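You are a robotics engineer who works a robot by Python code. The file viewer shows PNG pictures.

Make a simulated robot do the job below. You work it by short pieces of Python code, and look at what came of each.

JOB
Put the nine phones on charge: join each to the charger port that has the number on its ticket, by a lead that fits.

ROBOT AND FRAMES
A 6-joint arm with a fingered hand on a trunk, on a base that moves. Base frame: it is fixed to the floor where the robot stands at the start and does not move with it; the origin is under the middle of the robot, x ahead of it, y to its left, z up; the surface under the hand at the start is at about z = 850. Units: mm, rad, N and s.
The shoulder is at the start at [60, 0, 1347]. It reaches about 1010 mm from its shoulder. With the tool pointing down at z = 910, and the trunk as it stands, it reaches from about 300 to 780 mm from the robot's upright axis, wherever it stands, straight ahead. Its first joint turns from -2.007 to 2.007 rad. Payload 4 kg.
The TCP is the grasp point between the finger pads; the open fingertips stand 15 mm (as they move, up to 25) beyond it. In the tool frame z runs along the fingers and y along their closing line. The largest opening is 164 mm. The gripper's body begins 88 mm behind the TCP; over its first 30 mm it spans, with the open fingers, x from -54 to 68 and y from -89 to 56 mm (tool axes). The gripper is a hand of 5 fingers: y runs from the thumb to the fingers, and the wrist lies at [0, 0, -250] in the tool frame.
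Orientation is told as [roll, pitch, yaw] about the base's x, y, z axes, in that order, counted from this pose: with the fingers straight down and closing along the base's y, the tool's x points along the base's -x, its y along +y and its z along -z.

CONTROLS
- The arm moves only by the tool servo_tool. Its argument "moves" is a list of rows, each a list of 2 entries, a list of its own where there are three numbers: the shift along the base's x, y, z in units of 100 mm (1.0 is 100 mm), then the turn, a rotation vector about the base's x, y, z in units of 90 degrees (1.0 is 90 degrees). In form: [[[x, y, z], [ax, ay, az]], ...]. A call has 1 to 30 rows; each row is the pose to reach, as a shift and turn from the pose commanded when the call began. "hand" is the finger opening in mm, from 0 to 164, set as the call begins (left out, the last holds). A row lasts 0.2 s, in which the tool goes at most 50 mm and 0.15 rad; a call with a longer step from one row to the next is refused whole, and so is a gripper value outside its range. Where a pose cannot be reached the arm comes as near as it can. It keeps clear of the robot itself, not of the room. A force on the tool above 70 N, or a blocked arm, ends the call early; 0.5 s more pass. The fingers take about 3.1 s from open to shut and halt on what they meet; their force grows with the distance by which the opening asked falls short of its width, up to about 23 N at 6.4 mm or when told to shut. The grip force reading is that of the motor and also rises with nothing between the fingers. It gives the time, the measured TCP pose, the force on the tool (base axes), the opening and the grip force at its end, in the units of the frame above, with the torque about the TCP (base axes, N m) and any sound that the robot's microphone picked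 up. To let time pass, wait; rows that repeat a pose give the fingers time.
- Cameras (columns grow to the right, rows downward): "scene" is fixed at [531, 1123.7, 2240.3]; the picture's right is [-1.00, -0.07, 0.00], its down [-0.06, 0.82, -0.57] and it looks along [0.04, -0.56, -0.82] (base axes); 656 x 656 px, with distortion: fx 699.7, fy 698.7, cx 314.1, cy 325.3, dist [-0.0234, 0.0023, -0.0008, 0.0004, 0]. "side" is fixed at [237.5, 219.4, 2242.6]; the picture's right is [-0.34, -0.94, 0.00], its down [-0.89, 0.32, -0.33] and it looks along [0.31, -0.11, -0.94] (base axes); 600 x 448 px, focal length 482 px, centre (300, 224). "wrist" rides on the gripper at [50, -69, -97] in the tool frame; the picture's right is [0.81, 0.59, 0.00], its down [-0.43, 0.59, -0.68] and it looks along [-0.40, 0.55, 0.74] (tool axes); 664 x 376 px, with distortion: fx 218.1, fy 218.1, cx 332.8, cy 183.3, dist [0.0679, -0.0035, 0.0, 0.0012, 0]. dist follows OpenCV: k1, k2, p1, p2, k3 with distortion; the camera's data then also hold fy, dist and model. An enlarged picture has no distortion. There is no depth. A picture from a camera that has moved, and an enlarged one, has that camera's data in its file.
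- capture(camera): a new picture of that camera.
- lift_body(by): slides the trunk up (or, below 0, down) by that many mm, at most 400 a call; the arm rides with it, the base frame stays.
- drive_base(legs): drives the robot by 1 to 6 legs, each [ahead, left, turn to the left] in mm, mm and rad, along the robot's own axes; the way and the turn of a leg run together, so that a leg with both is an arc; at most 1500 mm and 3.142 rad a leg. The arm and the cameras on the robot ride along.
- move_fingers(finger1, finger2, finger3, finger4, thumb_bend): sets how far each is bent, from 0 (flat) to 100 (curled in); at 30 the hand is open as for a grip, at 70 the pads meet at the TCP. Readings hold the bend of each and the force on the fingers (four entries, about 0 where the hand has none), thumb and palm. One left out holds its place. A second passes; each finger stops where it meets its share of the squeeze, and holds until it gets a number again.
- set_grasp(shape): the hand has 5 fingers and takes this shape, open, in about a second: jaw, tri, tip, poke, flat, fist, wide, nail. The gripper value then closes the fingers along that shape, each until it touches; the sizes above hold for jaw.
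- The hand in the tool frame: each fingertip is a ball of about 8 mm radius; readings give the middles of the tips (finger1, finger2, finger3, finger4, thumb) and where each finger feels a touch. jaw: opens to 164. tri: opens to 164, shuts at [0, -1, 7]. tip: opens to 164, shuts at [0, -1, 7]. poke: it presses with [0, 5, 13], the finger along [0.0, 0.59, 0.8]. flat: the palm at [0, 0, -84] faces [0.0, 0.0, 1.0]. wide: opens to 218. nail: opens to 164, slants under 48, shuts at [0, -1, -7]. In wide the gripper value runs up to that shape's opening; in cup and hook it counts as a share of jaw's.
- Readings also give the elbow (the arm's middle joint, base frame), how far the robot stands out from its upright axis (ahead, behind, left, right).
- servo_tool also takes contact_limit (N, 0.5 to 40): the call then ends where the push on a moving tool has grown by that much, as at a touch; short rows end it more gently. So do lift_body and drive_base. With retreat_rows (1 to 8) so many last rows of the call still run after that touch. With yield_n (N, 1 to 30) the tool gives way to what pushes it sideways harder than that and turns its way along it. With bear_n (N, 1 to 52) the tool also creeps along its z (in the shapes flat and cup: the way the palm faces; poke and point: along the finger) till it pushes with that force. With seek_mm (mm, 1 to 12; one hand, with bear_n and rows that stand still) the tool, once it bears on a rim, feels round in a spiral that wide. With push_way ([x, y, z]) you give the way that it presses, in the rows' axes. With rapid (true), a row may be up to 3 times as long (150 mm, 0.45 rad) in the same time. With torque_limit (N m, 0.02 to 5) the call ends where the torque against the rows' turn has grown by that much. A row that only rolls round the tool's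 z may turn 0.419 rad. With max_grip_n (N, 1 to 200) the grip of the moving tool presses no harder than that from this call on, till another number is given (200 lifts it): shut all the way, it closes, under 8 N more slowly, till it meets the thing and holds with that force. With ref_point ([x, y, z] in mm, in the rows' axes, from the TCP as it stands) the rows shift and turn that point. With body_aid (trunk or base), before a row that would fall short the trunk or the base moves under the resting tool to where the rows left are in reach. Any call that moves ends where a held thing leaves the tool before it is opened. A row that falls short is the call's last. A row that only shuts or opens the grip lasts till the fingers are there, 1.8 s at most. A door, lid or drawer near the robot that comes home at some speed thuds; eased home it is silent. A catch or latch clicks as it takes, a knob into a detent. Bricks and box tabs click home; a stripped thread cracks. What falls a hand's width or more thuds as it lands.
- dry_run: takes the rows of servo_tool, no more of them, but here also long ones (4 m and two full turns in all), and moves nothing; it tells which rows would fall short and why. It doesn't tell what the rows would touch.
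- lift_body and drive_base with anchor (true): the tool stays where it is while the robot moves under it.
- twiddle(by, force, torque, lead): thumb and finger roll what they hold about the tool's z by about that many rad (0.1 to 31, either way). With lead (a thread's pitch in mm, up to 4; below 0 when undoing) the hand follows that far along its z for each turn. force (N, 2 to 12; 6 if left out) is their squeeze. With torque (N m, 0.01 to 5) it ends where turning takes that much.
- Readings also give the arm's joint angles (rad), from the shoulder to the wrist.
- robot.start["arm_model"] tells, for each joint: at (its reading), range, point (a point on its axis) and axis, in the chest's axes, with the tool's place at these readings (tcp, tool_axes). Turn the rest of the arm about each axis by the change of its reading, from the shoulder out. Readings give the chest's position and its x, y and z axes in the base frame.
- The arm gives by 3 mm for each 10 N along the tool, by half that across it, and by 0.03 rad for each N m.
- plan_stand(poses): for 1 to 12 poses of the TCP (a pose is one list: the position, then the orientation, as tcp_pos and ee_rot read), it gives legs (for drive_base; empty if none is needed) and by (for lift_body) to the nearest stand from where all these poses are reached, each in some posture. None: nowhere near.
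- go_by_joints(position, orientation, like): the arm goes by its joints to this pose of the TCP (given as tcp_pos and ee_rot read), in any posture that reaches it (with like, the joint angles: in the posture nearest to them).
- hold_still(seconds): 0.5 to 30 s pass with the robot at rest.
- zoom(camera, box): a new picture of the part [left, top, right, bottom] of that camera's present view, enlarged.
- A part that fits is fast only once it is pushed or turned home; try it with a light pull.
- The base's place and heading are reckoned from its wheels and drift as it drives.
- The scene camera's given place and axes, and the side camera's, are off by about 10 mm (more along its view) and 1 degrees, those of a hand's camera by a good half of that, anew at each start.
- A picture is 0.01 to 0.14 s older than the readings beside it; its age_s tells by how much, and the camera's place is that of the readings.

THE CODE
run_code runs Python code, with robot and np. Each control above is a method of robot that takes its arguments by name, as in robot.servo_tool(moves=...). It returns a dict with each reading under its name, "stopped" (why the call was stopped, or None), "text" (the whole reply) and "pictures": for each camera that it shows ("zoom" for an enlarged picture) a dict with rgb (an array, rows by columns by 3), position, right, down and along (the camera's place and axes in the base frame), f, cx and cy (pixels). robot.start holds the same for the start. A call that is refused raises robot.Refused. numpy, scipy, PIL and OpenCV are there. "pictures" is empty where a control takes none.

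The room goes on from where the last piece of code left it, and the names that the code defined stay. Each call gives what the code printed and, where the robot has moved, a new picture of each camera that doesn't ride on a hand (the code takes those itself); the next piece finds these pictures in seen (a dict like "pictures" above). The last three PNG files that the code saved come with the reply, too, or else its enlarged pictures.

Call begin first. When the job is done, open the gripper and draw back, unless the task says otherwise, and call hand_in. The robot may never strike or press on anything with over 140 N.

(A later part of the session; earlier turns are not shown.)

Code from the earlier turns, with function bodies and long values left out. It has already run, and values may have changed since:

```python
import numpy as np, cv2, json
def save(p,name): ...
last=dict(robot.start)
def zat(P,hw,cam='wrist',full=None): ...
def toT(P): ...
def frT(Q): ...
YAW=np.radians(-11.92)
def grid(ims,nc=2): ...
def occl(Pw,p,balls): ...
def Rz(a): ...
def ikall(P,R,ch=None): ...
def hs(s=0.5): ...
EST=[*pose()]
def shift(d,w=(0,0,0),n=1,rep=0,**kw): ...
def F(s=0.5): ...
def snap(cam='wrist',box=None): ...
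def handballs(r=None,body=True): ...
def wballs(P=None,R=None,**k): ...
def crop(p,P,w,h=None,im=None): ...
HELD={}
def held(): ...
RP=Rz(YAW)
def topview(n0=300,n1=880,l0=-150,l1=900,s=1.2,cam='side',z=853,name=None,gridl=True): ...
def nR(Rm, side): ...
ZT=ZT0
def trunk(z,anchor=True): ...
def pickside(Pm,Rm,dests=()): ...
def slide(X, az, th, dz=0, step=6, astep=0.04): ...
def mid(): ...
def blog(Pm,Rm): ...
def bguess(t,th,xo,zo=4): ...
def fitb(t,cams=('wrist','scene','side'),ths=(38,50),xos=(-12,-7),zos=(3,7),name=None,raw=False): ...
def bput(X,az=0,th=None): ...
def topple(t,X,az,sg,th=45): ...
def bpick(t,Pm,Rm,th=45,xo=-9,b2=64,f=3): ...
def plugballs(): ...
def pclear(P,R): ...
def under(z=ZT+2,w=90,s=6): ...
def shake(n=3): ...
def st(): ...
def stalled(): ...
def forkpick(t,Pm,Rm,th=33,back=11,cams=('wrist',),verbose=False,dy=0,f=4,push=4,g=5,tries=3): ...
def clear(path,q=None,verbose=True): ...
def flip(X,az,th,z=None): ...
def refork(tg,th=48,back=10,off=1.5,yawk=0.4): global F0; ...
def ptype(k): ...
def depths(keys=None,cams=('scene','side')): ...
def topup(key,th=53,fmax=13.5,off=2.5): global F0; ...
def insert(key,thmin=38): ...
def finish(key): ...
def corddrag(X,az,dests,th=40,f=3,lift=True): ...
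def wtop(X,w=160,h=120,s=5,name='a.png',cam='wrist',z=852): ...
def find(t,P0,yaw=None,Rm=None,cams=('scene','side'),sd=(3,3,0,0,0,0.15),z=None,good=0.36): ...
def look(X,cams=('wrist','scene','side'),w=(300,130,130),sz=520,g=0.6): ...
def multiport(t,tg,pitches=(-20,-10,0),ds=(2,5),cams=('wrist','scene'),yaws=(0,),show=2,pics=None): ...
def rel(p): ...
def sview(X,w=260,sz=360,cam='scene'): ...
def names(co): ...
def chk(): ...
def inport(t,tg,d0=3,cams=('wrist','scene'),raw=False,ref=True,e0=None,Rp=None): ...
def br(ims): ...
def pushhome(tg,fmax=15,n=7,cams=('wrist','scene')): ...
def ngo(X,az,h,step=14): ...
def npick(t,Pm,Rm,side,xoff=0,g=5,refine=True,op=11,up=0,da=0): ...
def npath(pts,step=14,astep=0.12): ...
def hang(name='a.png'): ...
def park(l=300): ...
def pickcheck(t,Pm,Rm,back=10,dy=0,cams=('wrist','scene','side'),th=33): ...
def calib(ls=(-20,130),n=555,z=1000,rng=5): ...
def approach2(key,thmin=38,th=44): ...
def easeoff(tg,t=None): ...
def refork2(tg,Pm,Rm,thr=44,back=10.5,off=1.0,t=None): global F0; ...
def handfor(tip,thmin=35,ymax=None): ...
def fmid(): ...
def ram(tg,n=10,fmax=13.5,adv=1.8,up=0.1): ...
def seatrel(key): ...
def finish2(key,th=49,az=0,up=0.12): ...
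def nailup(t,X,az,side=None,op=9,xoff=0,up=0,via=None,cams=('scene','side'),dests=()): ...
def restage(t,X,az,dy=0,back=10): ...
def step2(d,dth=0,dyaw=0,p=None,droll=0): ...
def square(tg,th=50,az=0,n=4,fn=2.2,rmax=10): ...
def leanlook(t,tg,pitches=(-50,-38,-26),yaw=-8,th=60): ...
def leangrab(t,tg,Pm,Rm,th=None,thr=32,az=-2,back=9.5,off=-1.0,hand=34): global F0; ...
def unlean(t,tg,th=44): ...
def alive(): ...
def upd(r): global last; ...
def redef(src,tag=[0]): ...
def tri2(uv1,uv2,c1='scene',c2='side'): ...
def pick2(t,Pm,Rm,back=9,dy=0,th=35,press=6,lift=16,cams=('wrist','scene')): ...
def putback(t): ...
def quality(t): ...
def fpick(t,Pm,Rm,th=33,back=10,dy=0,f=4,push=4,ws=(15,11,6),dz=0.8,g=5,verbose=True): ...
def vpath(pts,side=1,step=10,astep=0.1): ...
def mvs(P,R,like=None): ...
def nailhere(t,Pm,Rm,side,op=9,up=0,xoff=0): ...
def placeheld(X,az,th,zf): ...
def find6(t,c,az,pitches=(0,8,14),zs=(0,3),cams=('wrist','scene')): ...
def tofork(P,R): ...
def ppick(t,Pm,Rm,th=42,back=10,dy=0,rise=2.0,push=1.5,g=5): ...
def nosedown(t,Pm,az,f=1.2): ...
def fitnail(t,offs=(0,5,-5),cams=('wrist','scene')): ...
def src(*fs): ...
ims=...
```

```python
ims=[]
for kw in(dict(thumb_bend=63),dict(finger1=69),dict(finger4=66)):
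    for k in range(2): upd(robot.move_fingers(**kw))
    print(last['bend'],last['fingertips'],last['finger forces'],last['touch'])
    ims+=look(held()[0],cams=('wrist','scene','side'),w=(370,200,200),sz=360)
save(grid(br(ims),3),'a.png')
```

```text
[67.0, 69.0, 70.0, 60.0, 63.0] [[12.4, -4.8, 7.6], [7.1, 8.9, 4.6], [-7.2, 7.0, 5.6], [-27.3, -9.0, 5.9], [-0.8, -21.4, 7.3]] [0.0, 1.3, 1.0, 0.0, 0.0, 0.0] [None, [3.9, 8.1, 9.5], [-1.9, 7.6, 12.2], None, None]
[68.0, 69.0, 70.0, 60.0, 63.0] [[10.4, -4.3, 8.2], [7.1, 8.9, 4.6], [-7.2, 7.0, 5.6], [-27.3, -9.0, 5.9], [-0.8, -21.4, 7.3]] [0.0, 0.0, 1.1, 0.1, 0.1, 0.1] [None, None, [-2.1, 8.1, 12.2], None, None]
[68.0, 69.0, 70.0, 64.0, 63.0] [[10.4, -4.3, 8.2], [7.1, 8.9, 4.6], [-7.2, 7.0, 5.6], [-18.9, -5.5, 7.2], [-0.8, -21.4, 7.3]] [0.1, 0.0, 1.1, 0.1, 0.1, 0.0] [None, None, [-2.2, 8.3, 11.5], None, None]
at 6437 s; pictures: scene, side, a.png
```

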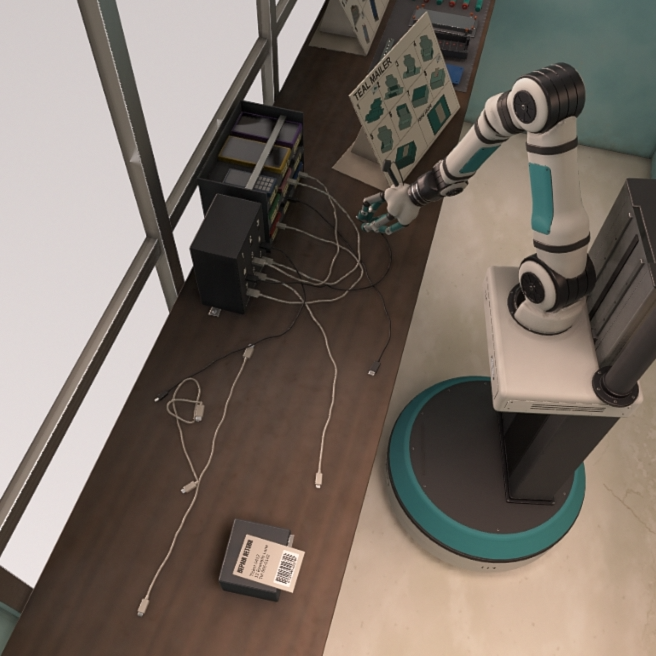

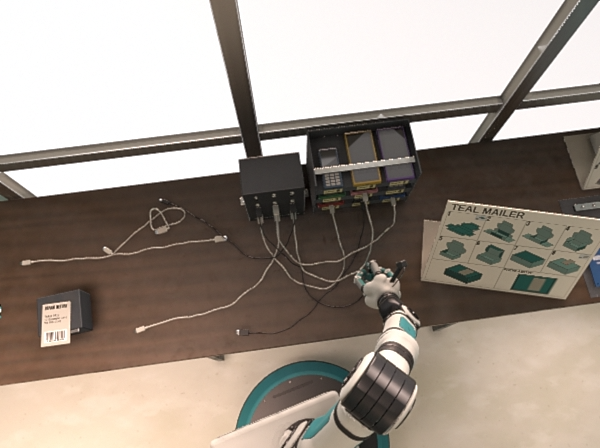

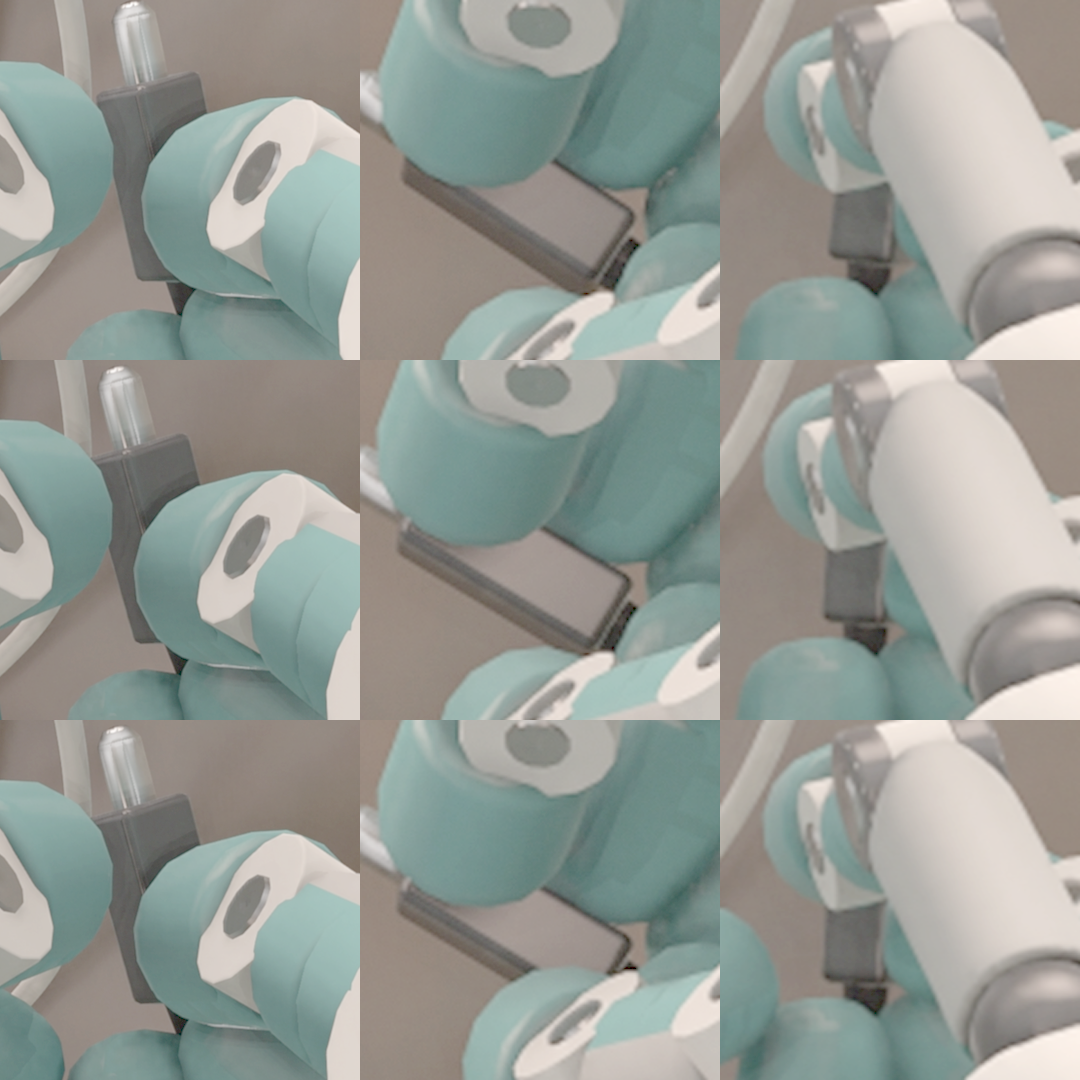

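```python
ims=[]
for kw in(dict(finger1=71),dict(finger4=68)):
    for k in range(2): upd(robot.move_fingers(**kw))
    print(last['bend'],last['fingertips'],last['finger forces'],last['touch'])
    ims+=look(held()[0],cams=('wrist','scene','side'),w=(370,200,200),sz=360)
ims+=fitwide('B',ths=(25,35),yaws=(-15,-5),rolls=(0,-20))
save(grid(br(ims),3),'a.png');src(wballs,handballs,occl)
```

```text
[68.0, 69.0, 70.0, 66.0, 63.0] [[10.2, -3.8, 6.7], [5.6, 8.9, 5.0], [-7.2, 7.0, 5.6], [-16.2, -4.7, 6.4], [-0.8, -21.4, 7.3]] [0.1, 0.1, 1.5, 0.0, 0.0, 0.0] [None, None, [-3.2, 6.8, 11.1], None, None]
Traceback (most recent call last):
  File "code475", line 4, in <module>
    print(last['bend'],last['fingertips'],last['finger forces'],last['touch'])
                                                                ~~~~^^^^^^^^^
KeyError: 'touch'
at 6442 s; pictures: scene, side, 11618_zoom.png, 11620_zoom.png, 11622_zoom.png
```

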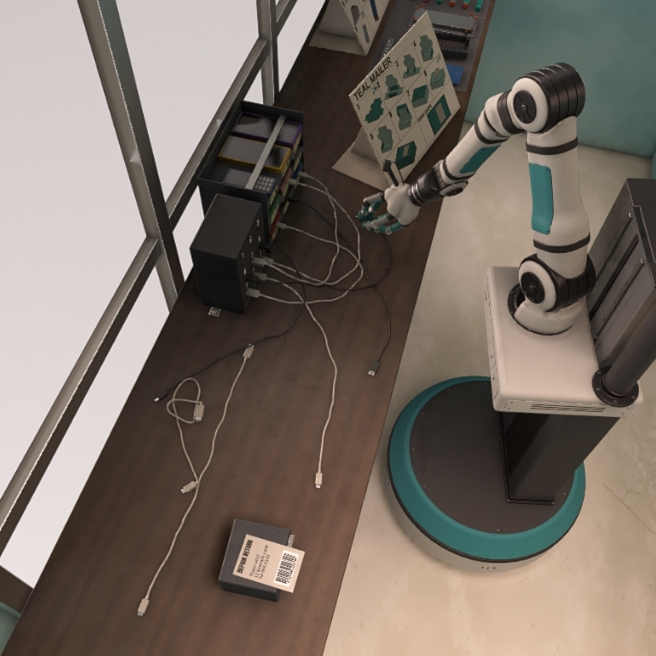

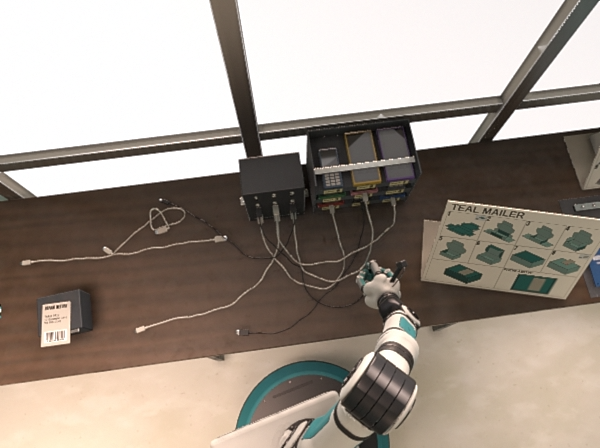

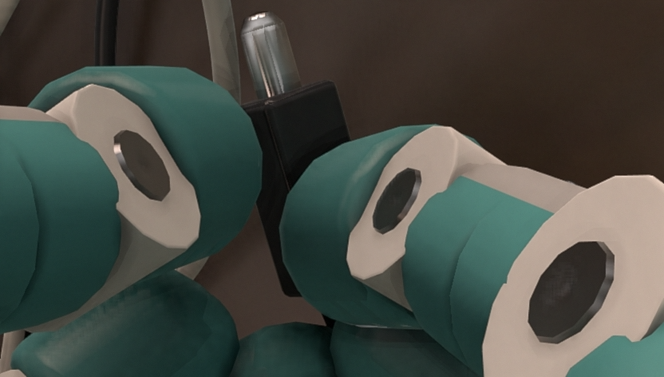

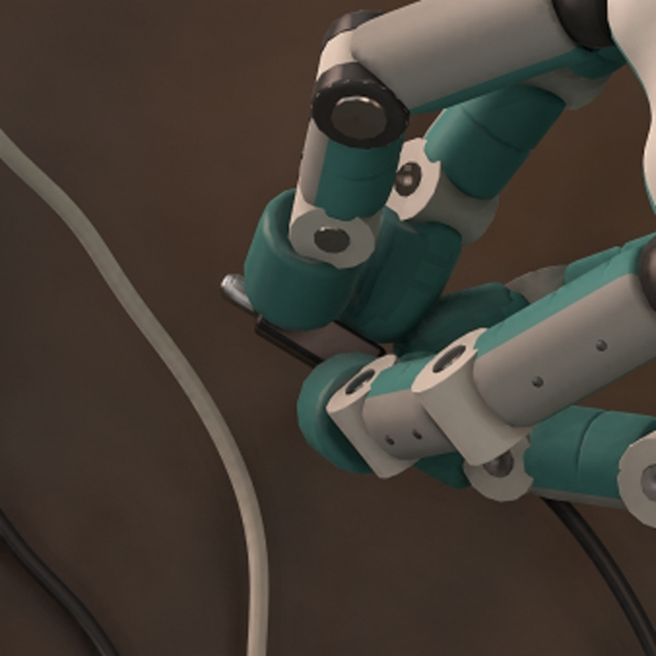

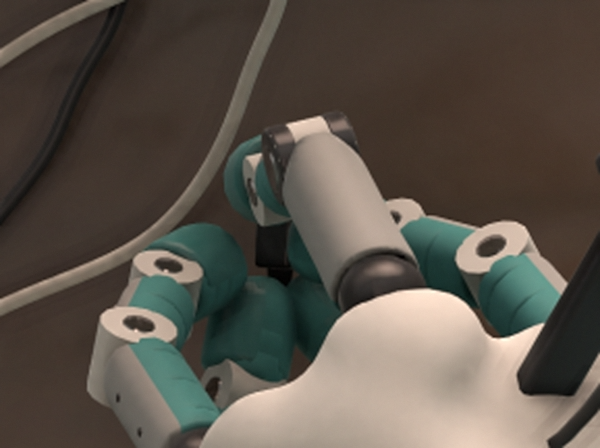

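```python
hs();print(last['bend'],last['fingertips'],last['finger forces'],last.get('touch'))
ims=look(held()[0],cams=('wrist','scene','side'),w=(370,200,200),sz=360)
ims+=fitwide('B',ths=(25,35),yaws=(-15,-5),rolls=(0,-20))
save(grid(br(ims),3),'a.png');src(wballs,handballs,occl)
```

```text
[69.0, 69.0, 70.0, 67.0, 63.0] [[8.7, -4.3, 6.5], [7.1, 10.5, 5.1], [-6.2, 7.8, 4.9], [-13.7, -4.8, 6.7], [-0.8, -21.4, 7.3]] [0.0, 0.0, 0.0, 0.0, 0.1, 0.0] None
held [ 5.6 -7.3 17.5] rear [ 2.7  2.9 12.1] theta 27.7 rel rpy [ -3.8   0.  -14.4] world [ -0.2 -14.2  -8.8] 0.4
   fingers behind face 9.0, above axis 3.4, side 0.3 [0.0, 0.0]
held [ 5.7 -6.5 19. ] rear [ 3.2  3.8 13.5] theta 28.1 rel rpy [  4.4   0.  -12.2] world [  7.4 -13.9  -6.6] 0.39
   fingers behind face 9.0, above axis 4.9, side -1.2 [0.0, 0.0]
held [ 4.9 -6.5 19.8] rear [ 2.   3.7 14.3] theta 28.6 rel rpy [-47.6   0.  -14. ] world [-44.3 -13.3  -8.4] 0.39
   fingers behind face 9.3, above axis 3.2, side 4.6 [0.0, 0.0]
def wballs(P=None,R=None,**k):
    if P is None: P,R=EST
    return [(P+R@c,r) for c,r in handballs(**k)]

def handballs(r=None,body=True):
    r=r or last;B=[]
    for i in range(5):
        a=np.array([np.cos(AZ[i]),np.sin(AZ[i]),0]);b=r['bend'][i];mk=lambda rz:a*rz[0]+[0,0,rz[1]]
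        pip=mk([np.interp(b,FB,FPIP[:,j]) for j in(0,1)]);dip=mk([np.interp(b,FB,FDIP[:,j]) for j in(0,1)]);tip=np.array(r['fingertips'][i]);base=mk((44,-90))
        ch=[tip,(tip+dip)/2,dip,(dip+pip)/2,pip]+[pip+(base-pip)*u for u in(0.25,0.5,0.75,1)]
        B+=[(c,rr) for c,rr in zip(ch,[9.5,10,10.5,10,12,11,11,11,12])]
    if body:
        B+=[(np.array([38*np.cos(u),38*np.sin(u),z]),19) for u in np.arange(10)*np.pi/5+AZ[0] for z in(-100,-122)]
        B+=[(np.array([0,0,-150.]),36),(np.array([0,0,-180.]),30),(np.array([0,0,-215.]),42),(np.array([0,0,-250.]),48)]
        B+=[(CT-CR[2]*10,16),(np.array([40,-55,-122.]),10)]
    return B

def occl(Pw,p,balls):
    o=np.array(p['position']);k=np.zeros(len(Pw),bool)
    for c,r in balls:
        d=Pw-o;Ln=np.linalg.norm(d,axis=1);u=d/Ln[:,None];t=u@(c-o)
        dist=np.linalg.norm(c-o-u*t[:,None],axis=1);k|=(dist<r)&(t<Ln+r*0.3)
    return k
at 6442 s; pictures: scene, side, a.png
```

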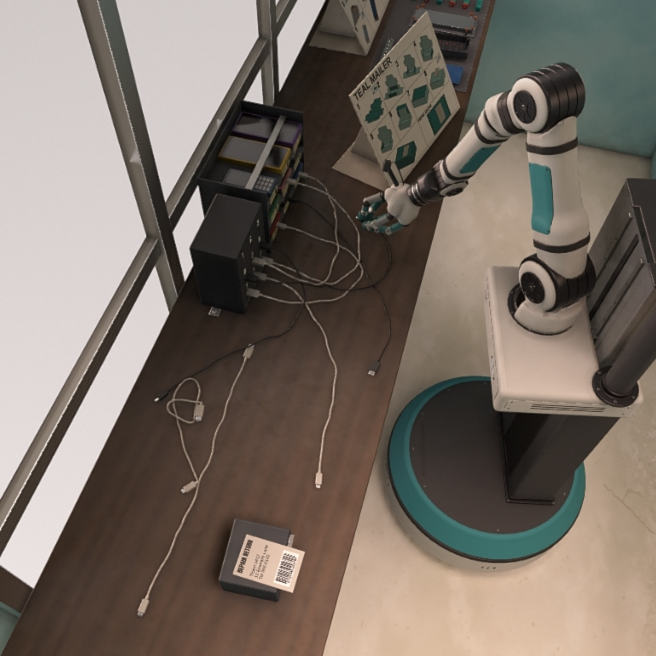

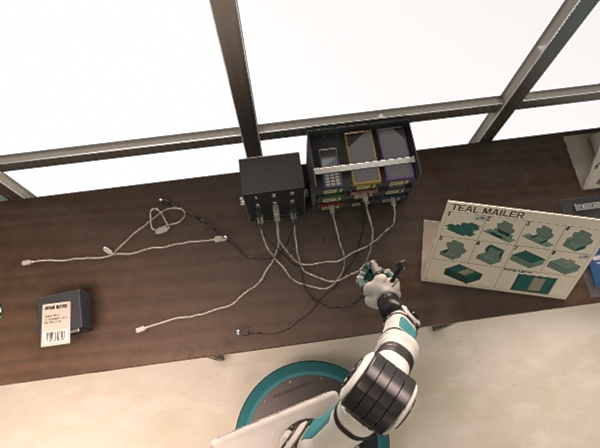

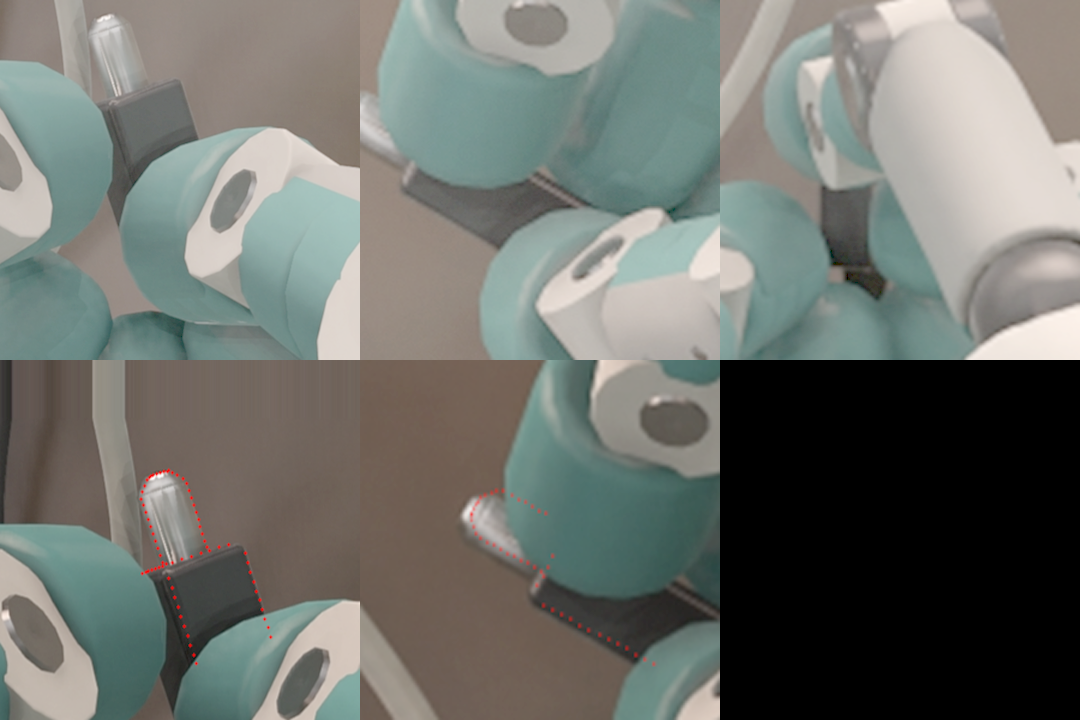

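```python
for kw in(dict(finger4=55),dict(finger1=68)):
    for k in range(1): upd(robot.move_fingers(**kw))
    hs();print(last['bend'],last['fingertips'],last['finger forces'],last.get('touch'))
ims=look(held()[0],cams=('wrist','scene','side'),w=(370,200,200),sz=360)
ims+=fitwide('B',ths=(25,35),yaws=(-15,),rolls=(-45,-20))
save(grid(br(ims),3),'a.png')
```

```text
[70.0, 69.0, 70.0, 63.0, 63.0] [[7.0, -3.8, 5.9], [5.8, 9.8, 4.7], [-6.7, 7.6, 5.1], [-21.4, -6.9, 6.9], [-0.8, -21.4, 7.3]] [0.1, 0.1, 0.0, 0.0, 0.0, 0.0] None
[68.0, 69.0, 70.0, 59.0, 63.0] [[11.6, -3.2, 6.1], [7.7, 9.7, 5.1], [-5.3, 7.1, 4.8], [-29.8, -10.2, 6.9], [0.6, -22.5, 6.9]] [0.1, 0.0, 0.1, 0.1, 0.1, 0.0] None
held [ 6.4 -5.9 20.2] rear [ 2.2  3.4 13.9] theta 34.1 rel rpy [-47.3   0.  -20.6] world [-44.5  -7.8 -14.9] 0.4
   fingers behind face 8.9, above axis 1.4, side 4.9 [0.0, 0.1]
held [ 7.4 -7.  17.1] rear [ 3.1  2.6 11.3] theta 31.5 rel rpy [-49.2   0.  -20.9] world [-45.4 -10.1 -15.2] 0.4
   fingers behind face 8.4, above axis 0.6, side 2.5 [0.0, 0.1]
held [ 6.6 -6.  19.8] rear [ 2.4  3.3 13.5] theta 33.6 rel rpy [-45.    0.  -20.3] world [-42.   -8.2 -14.6] 0.4
   fingers behind face 8.8, above axis 1.7, side 4.5 [0.0, 0.1]
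at 6446 s; pictures: scene, side, a.png
```

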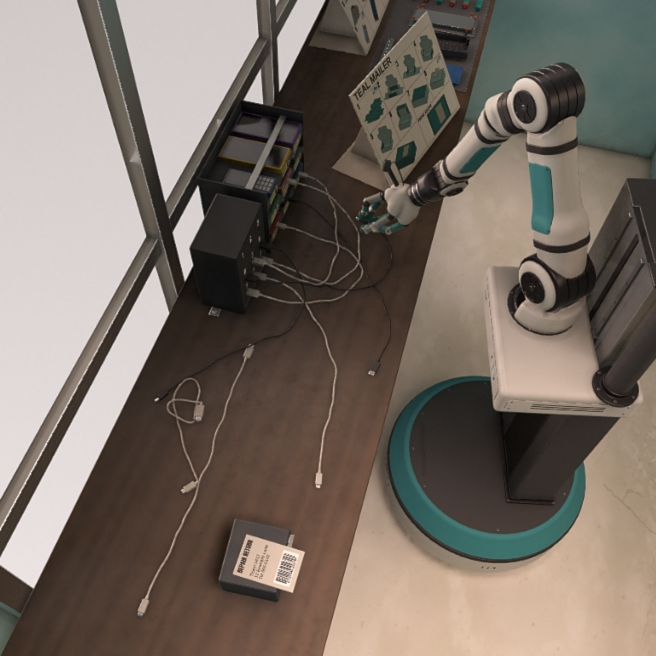

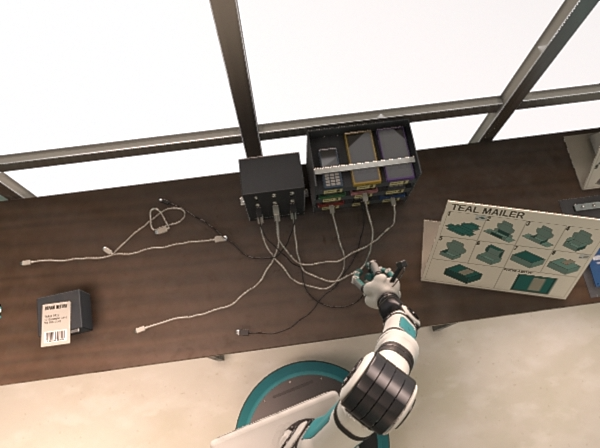

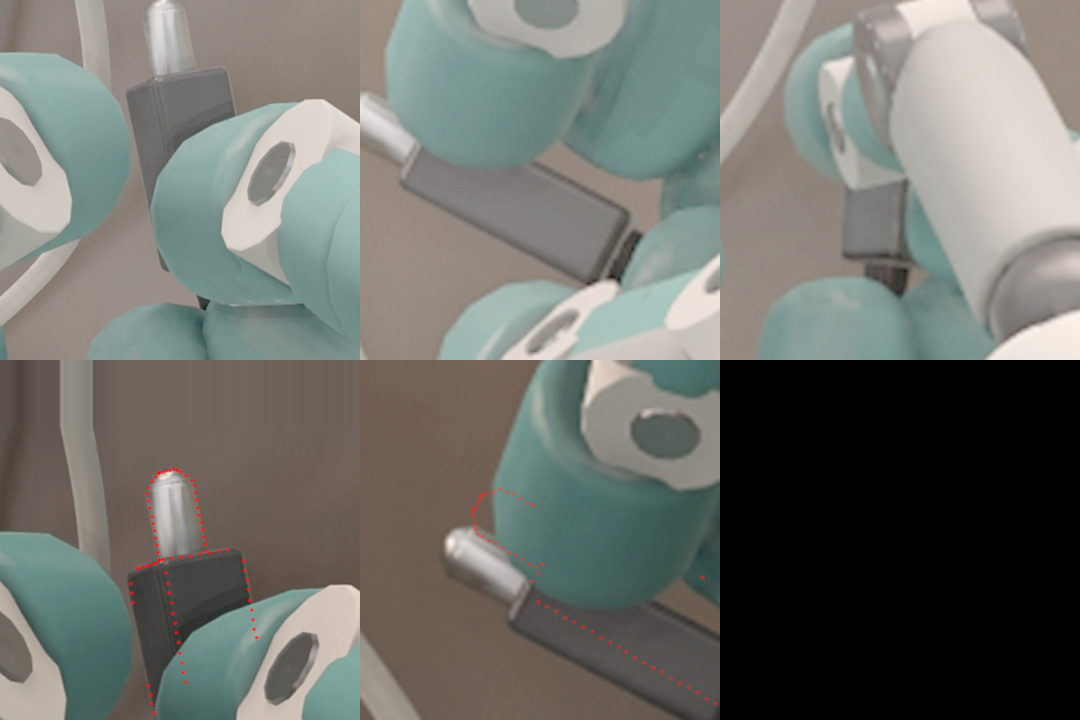

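```python
slide((445,25),2,35,dz=-22,step=5);st()
cz=(np.array(last['fingertips'][1])+np.array(last['fingertips'][2]))/2;z=(EST[0]+EST[1]@cz)[2]
Pq,Rq=held()
shift([0,0,-(z-ZT-11)],n=3,rep=1);shift([0,0,0],rep=3,hand=24,max_grip_n=12);shift([0,0,30],n=3,rep=2);hs();HELD.clear();st()
shift([0,0,0],rep=1,hand=19,max_grip_n=5)
Pm,Rm,ims=find('B',Pq,yaw=YAW+np.radians(-25),cams=('wrist',),sd=(4,4,0,0,0,0.2))
wtop(toT(Pm)[:2]-[10,0],name='a.png');topview(300,720,-100,380,s=1.8,cam='scene',name='b.png')
```

```text
slide [444.4  24.8 867.4] [0.0, 0.0, 0.0, 0.0, 0.0]
    [68.0, 69.0, 70.0, 55.0, 63.0] [[7.7, 9.7, 5.1], [-5.3, 7.1, 4.8]] [0.6, -22.5, 6.9] [0.0, 0.0] 0.0 6.4
    [0.0, 64.0, 64.0, 0.0, 64.0] [[12.5, 16.7, 5.6], [-12.0, 16.4, 7.0]] [-0.2, -19.6, 6.2] [0.1, 0.0] 0.1 24.0
find B [456.99  14.53 854.75] [  0.    0.  -28.1] 0.32 9
at 6455 s; pictures: scene, side, a.png, b.png
```

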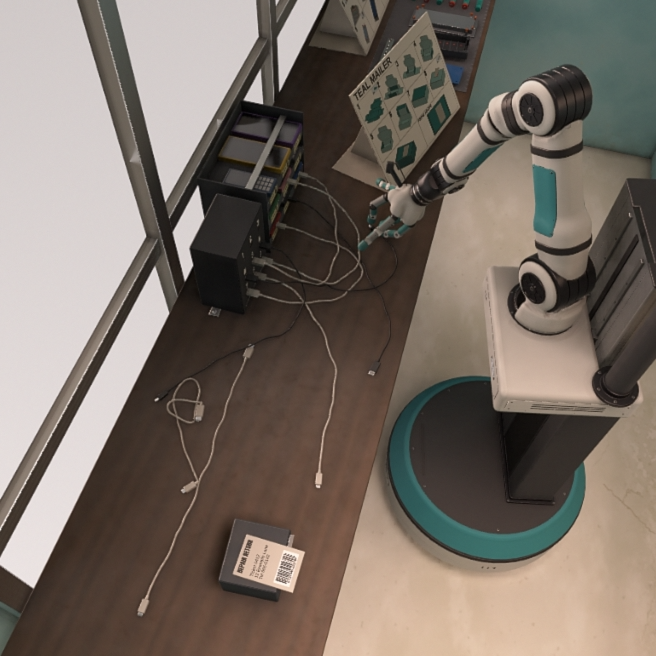

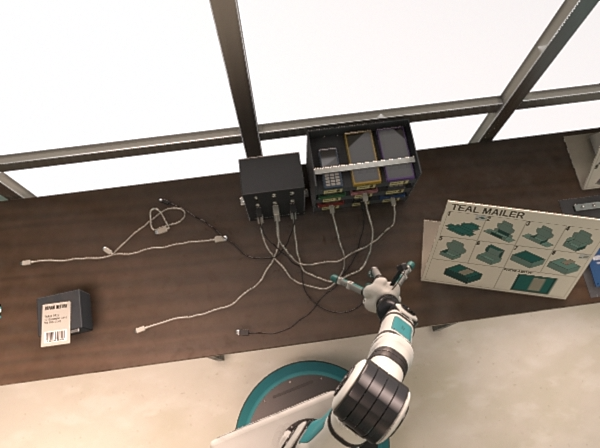

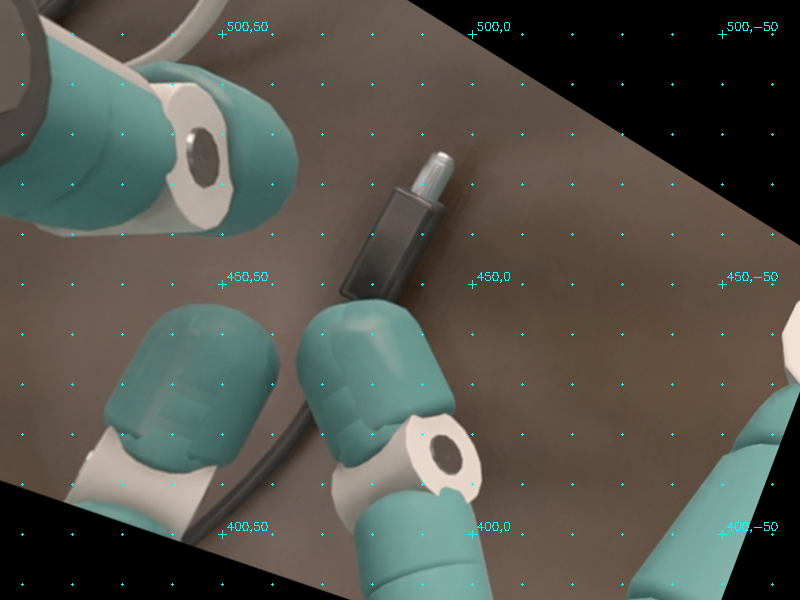

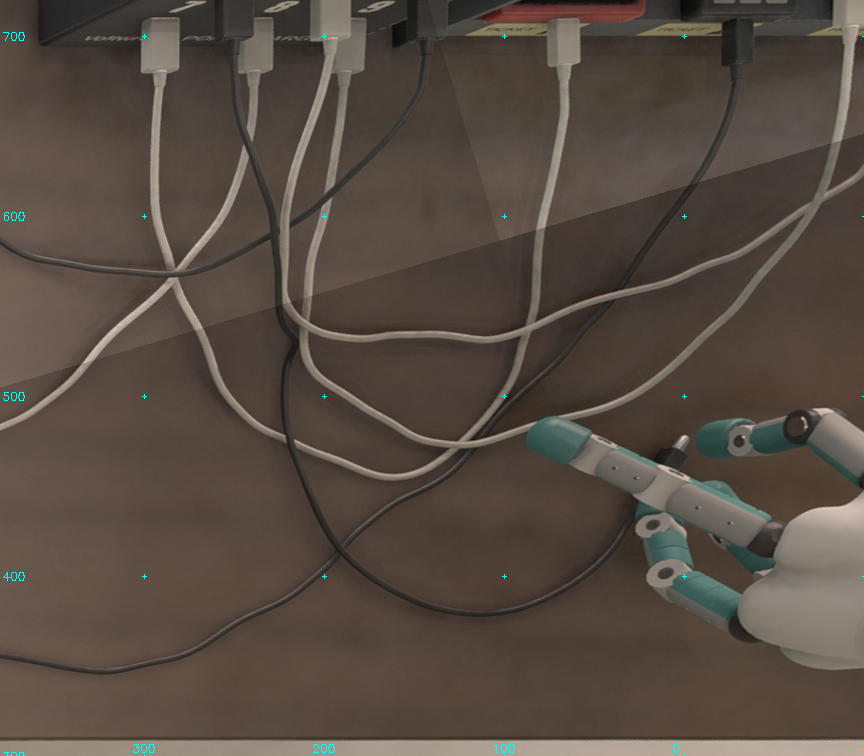

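```python
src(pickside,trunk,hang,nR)
for side in(1,-1):
    for X,az,h in(((457,14),-28,6),((540,150),-20,200),((600,250),-10,250),((620,0),-10,110),((445,45),0,6),((445,45),25,6)):
        R=nR(RP@Rz(np.radians(az)),side);print(side,X,az,[q.round(2).tolist() for q in ikall(frT([X[0],X[1],ZT+h]),R)])
save(snap()['rgb'],'a.png')
```

```text
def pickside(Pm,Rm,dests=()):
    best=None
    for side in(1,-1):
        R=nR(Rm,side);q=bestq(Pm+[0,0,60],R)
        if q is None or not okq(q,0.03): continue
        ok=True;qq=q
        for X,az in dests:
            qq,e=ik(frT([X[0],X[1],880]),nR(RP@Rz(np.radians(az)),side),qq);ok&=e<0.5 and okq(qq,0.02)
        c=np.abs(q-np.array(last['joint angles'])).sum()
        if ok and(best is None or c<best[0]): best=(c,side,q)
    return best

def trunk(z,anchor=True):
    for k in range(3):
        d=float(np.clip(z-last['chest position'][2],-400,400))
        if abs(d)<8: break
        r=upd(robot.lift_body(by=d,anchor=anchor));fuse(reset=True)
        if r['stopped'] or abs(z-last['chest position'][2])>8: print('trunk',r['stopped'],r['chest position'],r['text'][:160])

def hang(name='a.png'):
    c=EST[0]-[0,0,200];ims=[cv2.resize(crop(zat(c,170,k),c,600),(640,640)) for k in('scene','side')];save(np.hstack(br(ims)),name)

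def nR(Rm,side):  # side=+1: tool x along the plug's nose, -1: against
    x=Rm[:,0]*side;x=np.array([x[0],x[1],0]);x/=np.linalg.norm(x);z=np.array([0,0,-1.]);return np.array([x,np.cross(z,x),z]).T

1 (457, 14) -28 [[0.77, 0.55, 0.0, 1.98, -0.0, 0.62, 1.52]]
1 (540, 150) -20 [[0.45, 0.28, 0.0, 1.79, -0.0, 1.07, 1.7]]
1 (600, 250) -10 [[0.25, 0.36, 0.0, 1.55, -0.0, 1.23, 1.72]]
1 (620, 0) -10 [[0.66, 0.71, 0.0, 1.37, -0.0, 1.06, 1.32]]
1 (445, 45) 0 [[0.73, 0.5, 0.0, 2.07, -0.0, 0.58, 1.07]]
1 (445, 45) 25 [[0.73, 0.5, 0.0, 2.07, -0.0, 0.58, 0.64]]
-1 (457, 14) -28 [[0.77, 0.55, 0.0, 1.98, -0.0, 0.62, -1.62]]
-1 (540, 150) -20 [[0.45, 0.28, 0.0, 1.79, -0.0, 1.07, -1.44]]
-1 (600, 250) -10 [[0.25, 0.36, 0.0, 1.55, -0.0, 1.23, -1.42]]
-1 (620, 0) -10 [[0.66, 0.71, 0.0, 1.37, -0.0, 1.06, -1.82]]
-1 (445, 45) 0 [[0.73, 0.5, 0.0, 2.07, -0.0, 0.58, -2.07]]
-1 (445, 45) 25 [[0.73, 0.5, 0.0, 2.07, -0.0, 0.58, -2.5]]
at 6455 s; pictures: a.png
```

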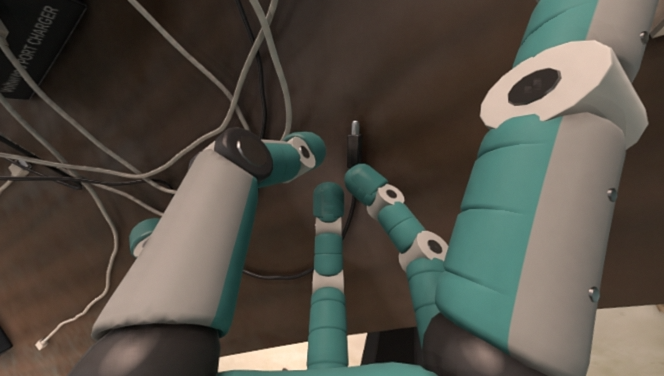

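```python
ok=nailhere('B',Pm,Rm,-1);print(ok)
save(np.hstack(look(EST[0]-[0,0,10],w=(370,400,400),sz=400)),'a.png')
```

```text
find B [457.9   12.09 854.75] [  0.    0.  -27.6] 0.24 9
down [459.2  13.1 848.6] [0.1, 0.9, 0.7, 0.0, 0.7, 0.0]
held 6.2 [0.0, 4.3, 3.8, 0.0, 5.4, 0.0] None
True
at 6479 s; pictures: scene, side, a.png
```

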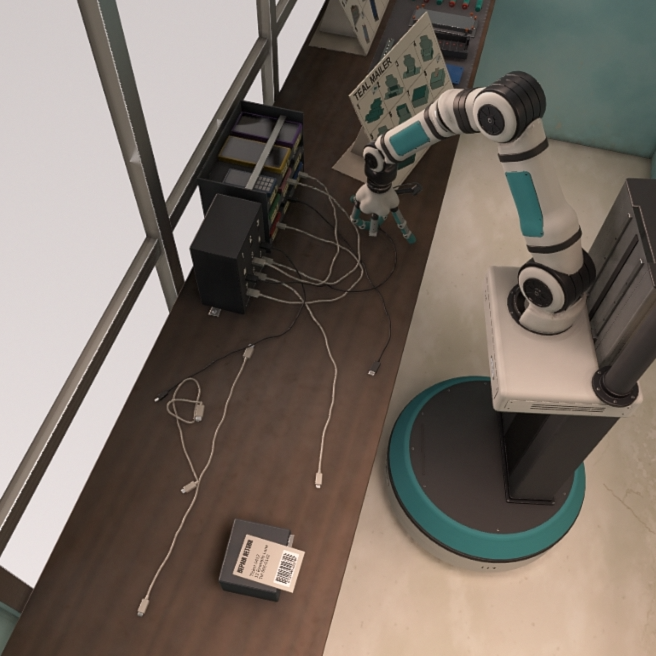

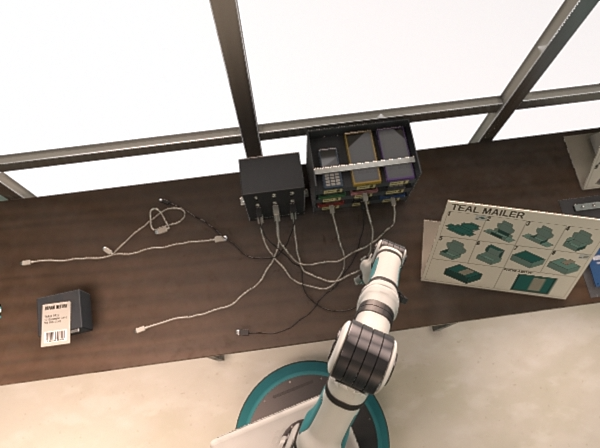

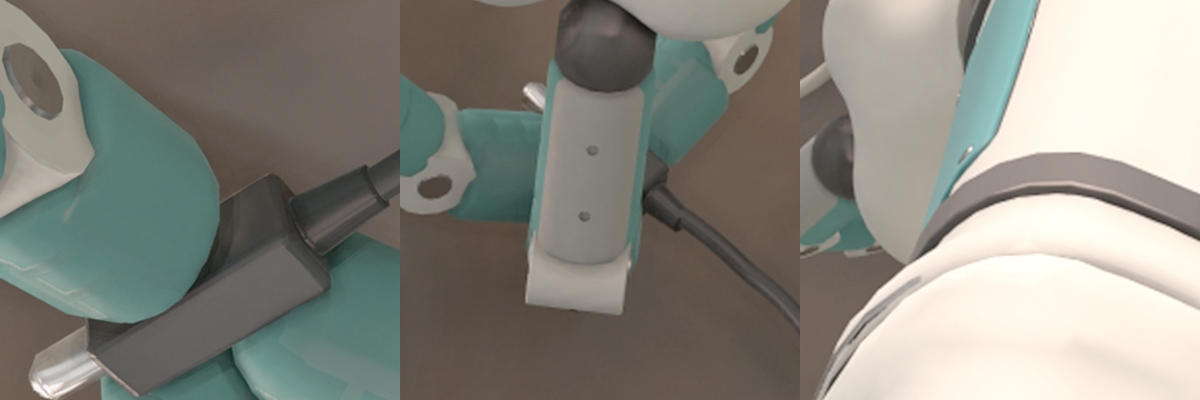

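```python
npath([((470,90),-28,90),((500,200),-25,170),((545,290),-20,230)])
F0=F();trunk(1410,anchor=False);hs();print(toT(EST[0]),toT(F()-F0),last['finger forces'])
c=frT([600,280,1100]);ims=[cv2.resize(crop(zat(c,170,k),c,600),(640,640)) for k in('scene','side')];save(np.hstack(br(ims)),'a.png')
```

```text
npath [ 545.  290. 1080.] [ 0.18  0.22  0.    1.79  0.    1.13 -1.18] 6.2 [0.0, 4.7, 4.0, 0.0, 5.4] None
[ 545.45  287.88 1357.84] [-0.49  0.1  -0.31] [0.1, 4.6, 4.0, 0.1, 5.4, 0.0]
at 6492 s; pictures: scene, side, a.png
```

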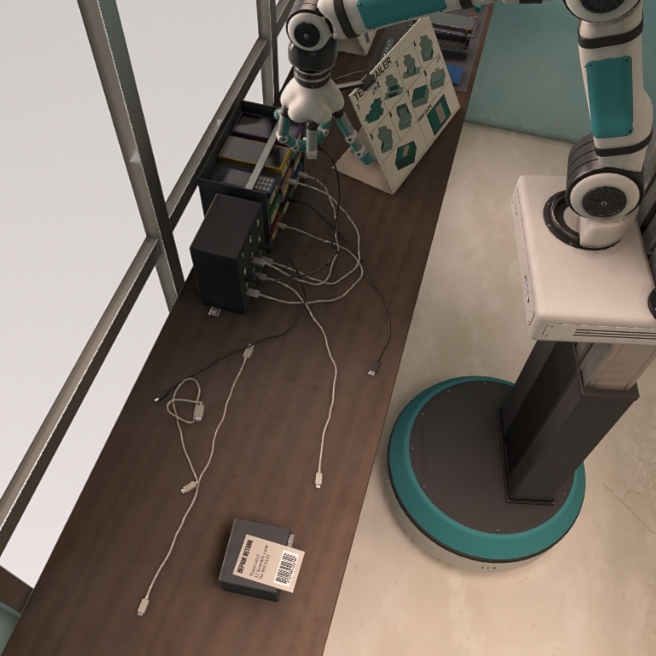

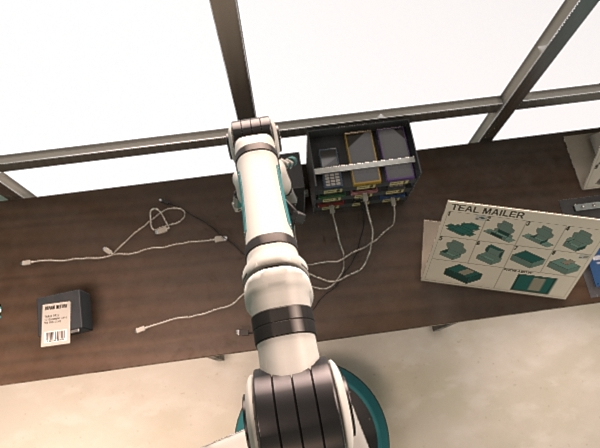

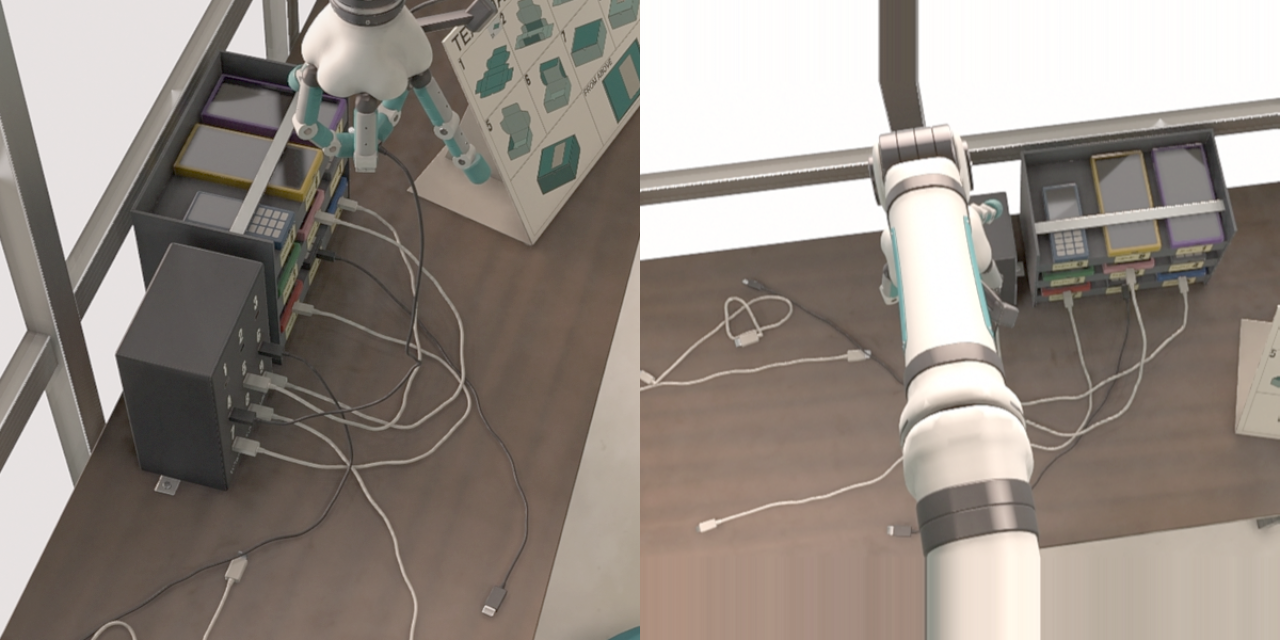

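```python
npath([((600,200),-25,500),((630,80),-30,462),((630,-15),-30,372)]);print(toT(F()-F0))
c=frT([620,180,1020]);im1=cv2.resize(crop(zat(c,110,'scene'),c,620),(640,640))
npath([((615,-55),-30,285)]);print(toT(F()-F0))
im2=cv2.resize(crop(zat(c,110,'scene'),c,620),(640,640));save(np.hstack(br([im1,im2])),'a.png');topview(450,760,-150,380,s=1.8,cam='side',name='b.png')
```

```text
npath [ 631.  -15. 1222.] [ 0.68  0.77  0.    1.3  -0.    1.07 -1.49] 6.2 [0.0, 5.1, 4.1, 0.0, 6.1] None
[-0.32  0.27 -0.23]
npath [ 615.  -56. 1135.] [ 0.74  0.91  0.    1.3  -0.    0.94 -1.56] 5.9 [0.0, 4.9, 4.1, 0.1, 5.7] None
[-0.58 -0.13 -0.08]
at 6503 s; pictures: scene, side, a.png, b.png
```

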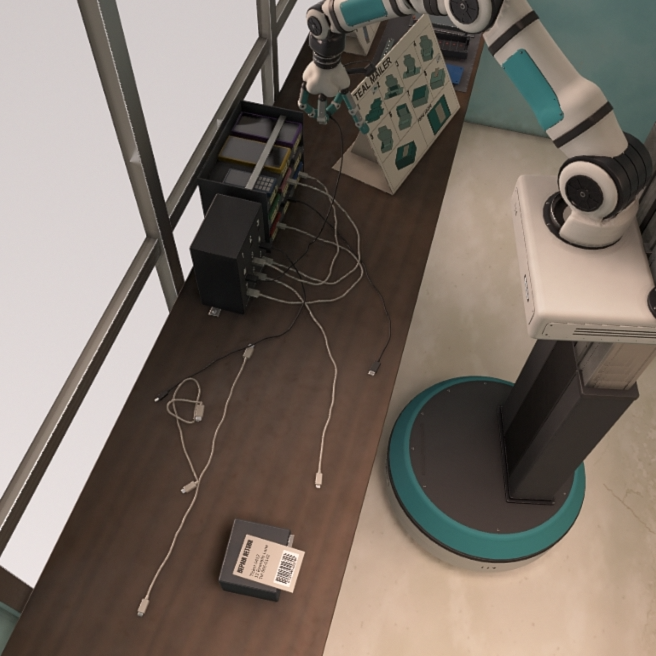

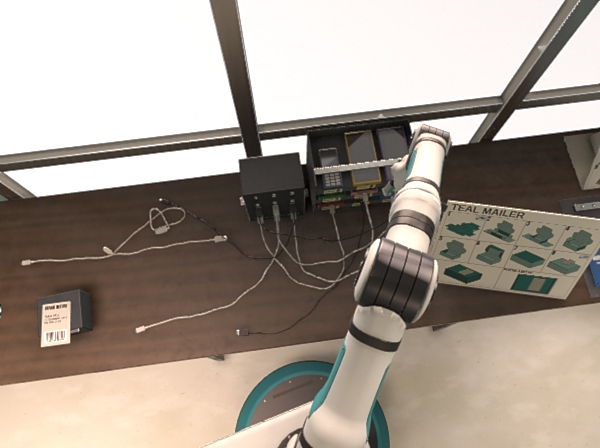

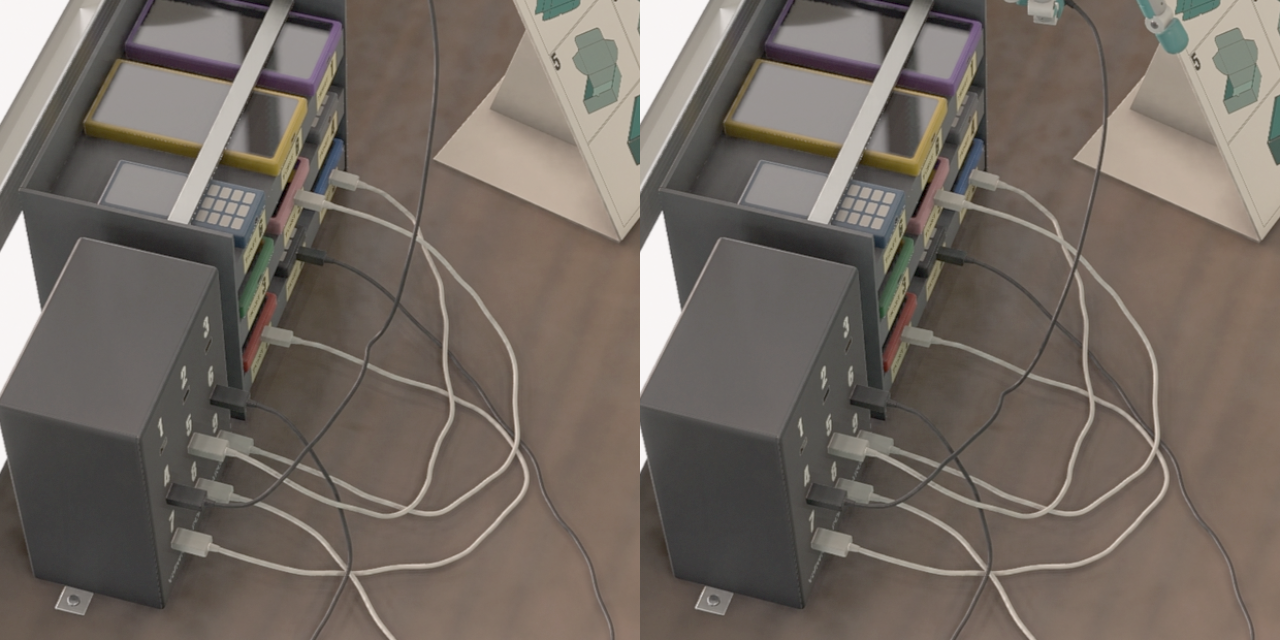

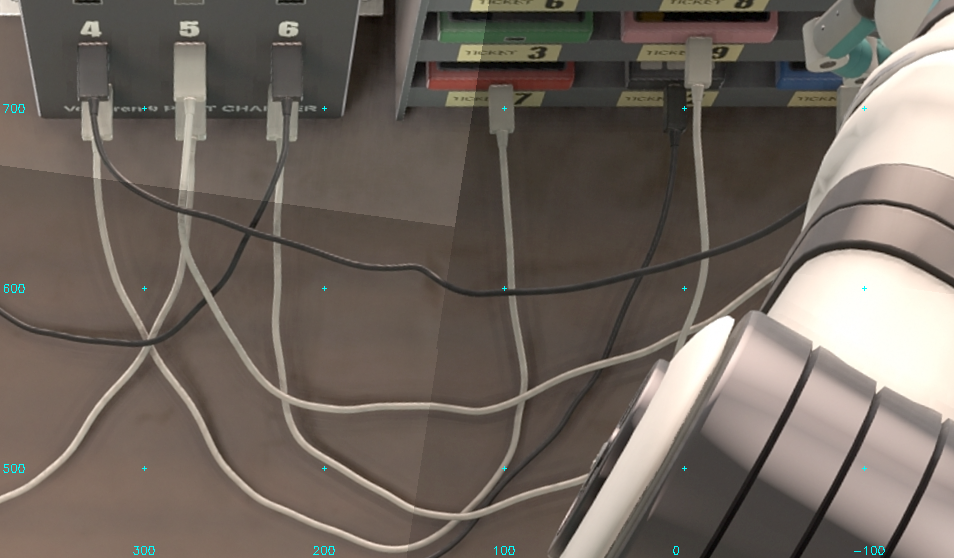

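```python
npath([((540,-30),-25,230)])
trunk(1130,anchor=True);hs()
npath([((470,0),-15,150),((410,20),0,80),((405,35),15,35)])
topview(300,720,-100,380,s=1.8,cam='scene',name='b.png')
```

```text
npath [ 540.  -30. 1081.] [ 0.77  0.82  0.    1.63 -0.    0.7  -1.66] 5.9 [0.0, 4.8, 4.0, 0.0, 5.7] None
npath [405.  36. 885.] [ 0.8   0.38  0.    2.17  0.    0.6  -2.4 ] 5.9 [0.0, 4.3, 3.9, 0.0, 5.5] None
at 6516 s; pictures: scene, side, b.png
```

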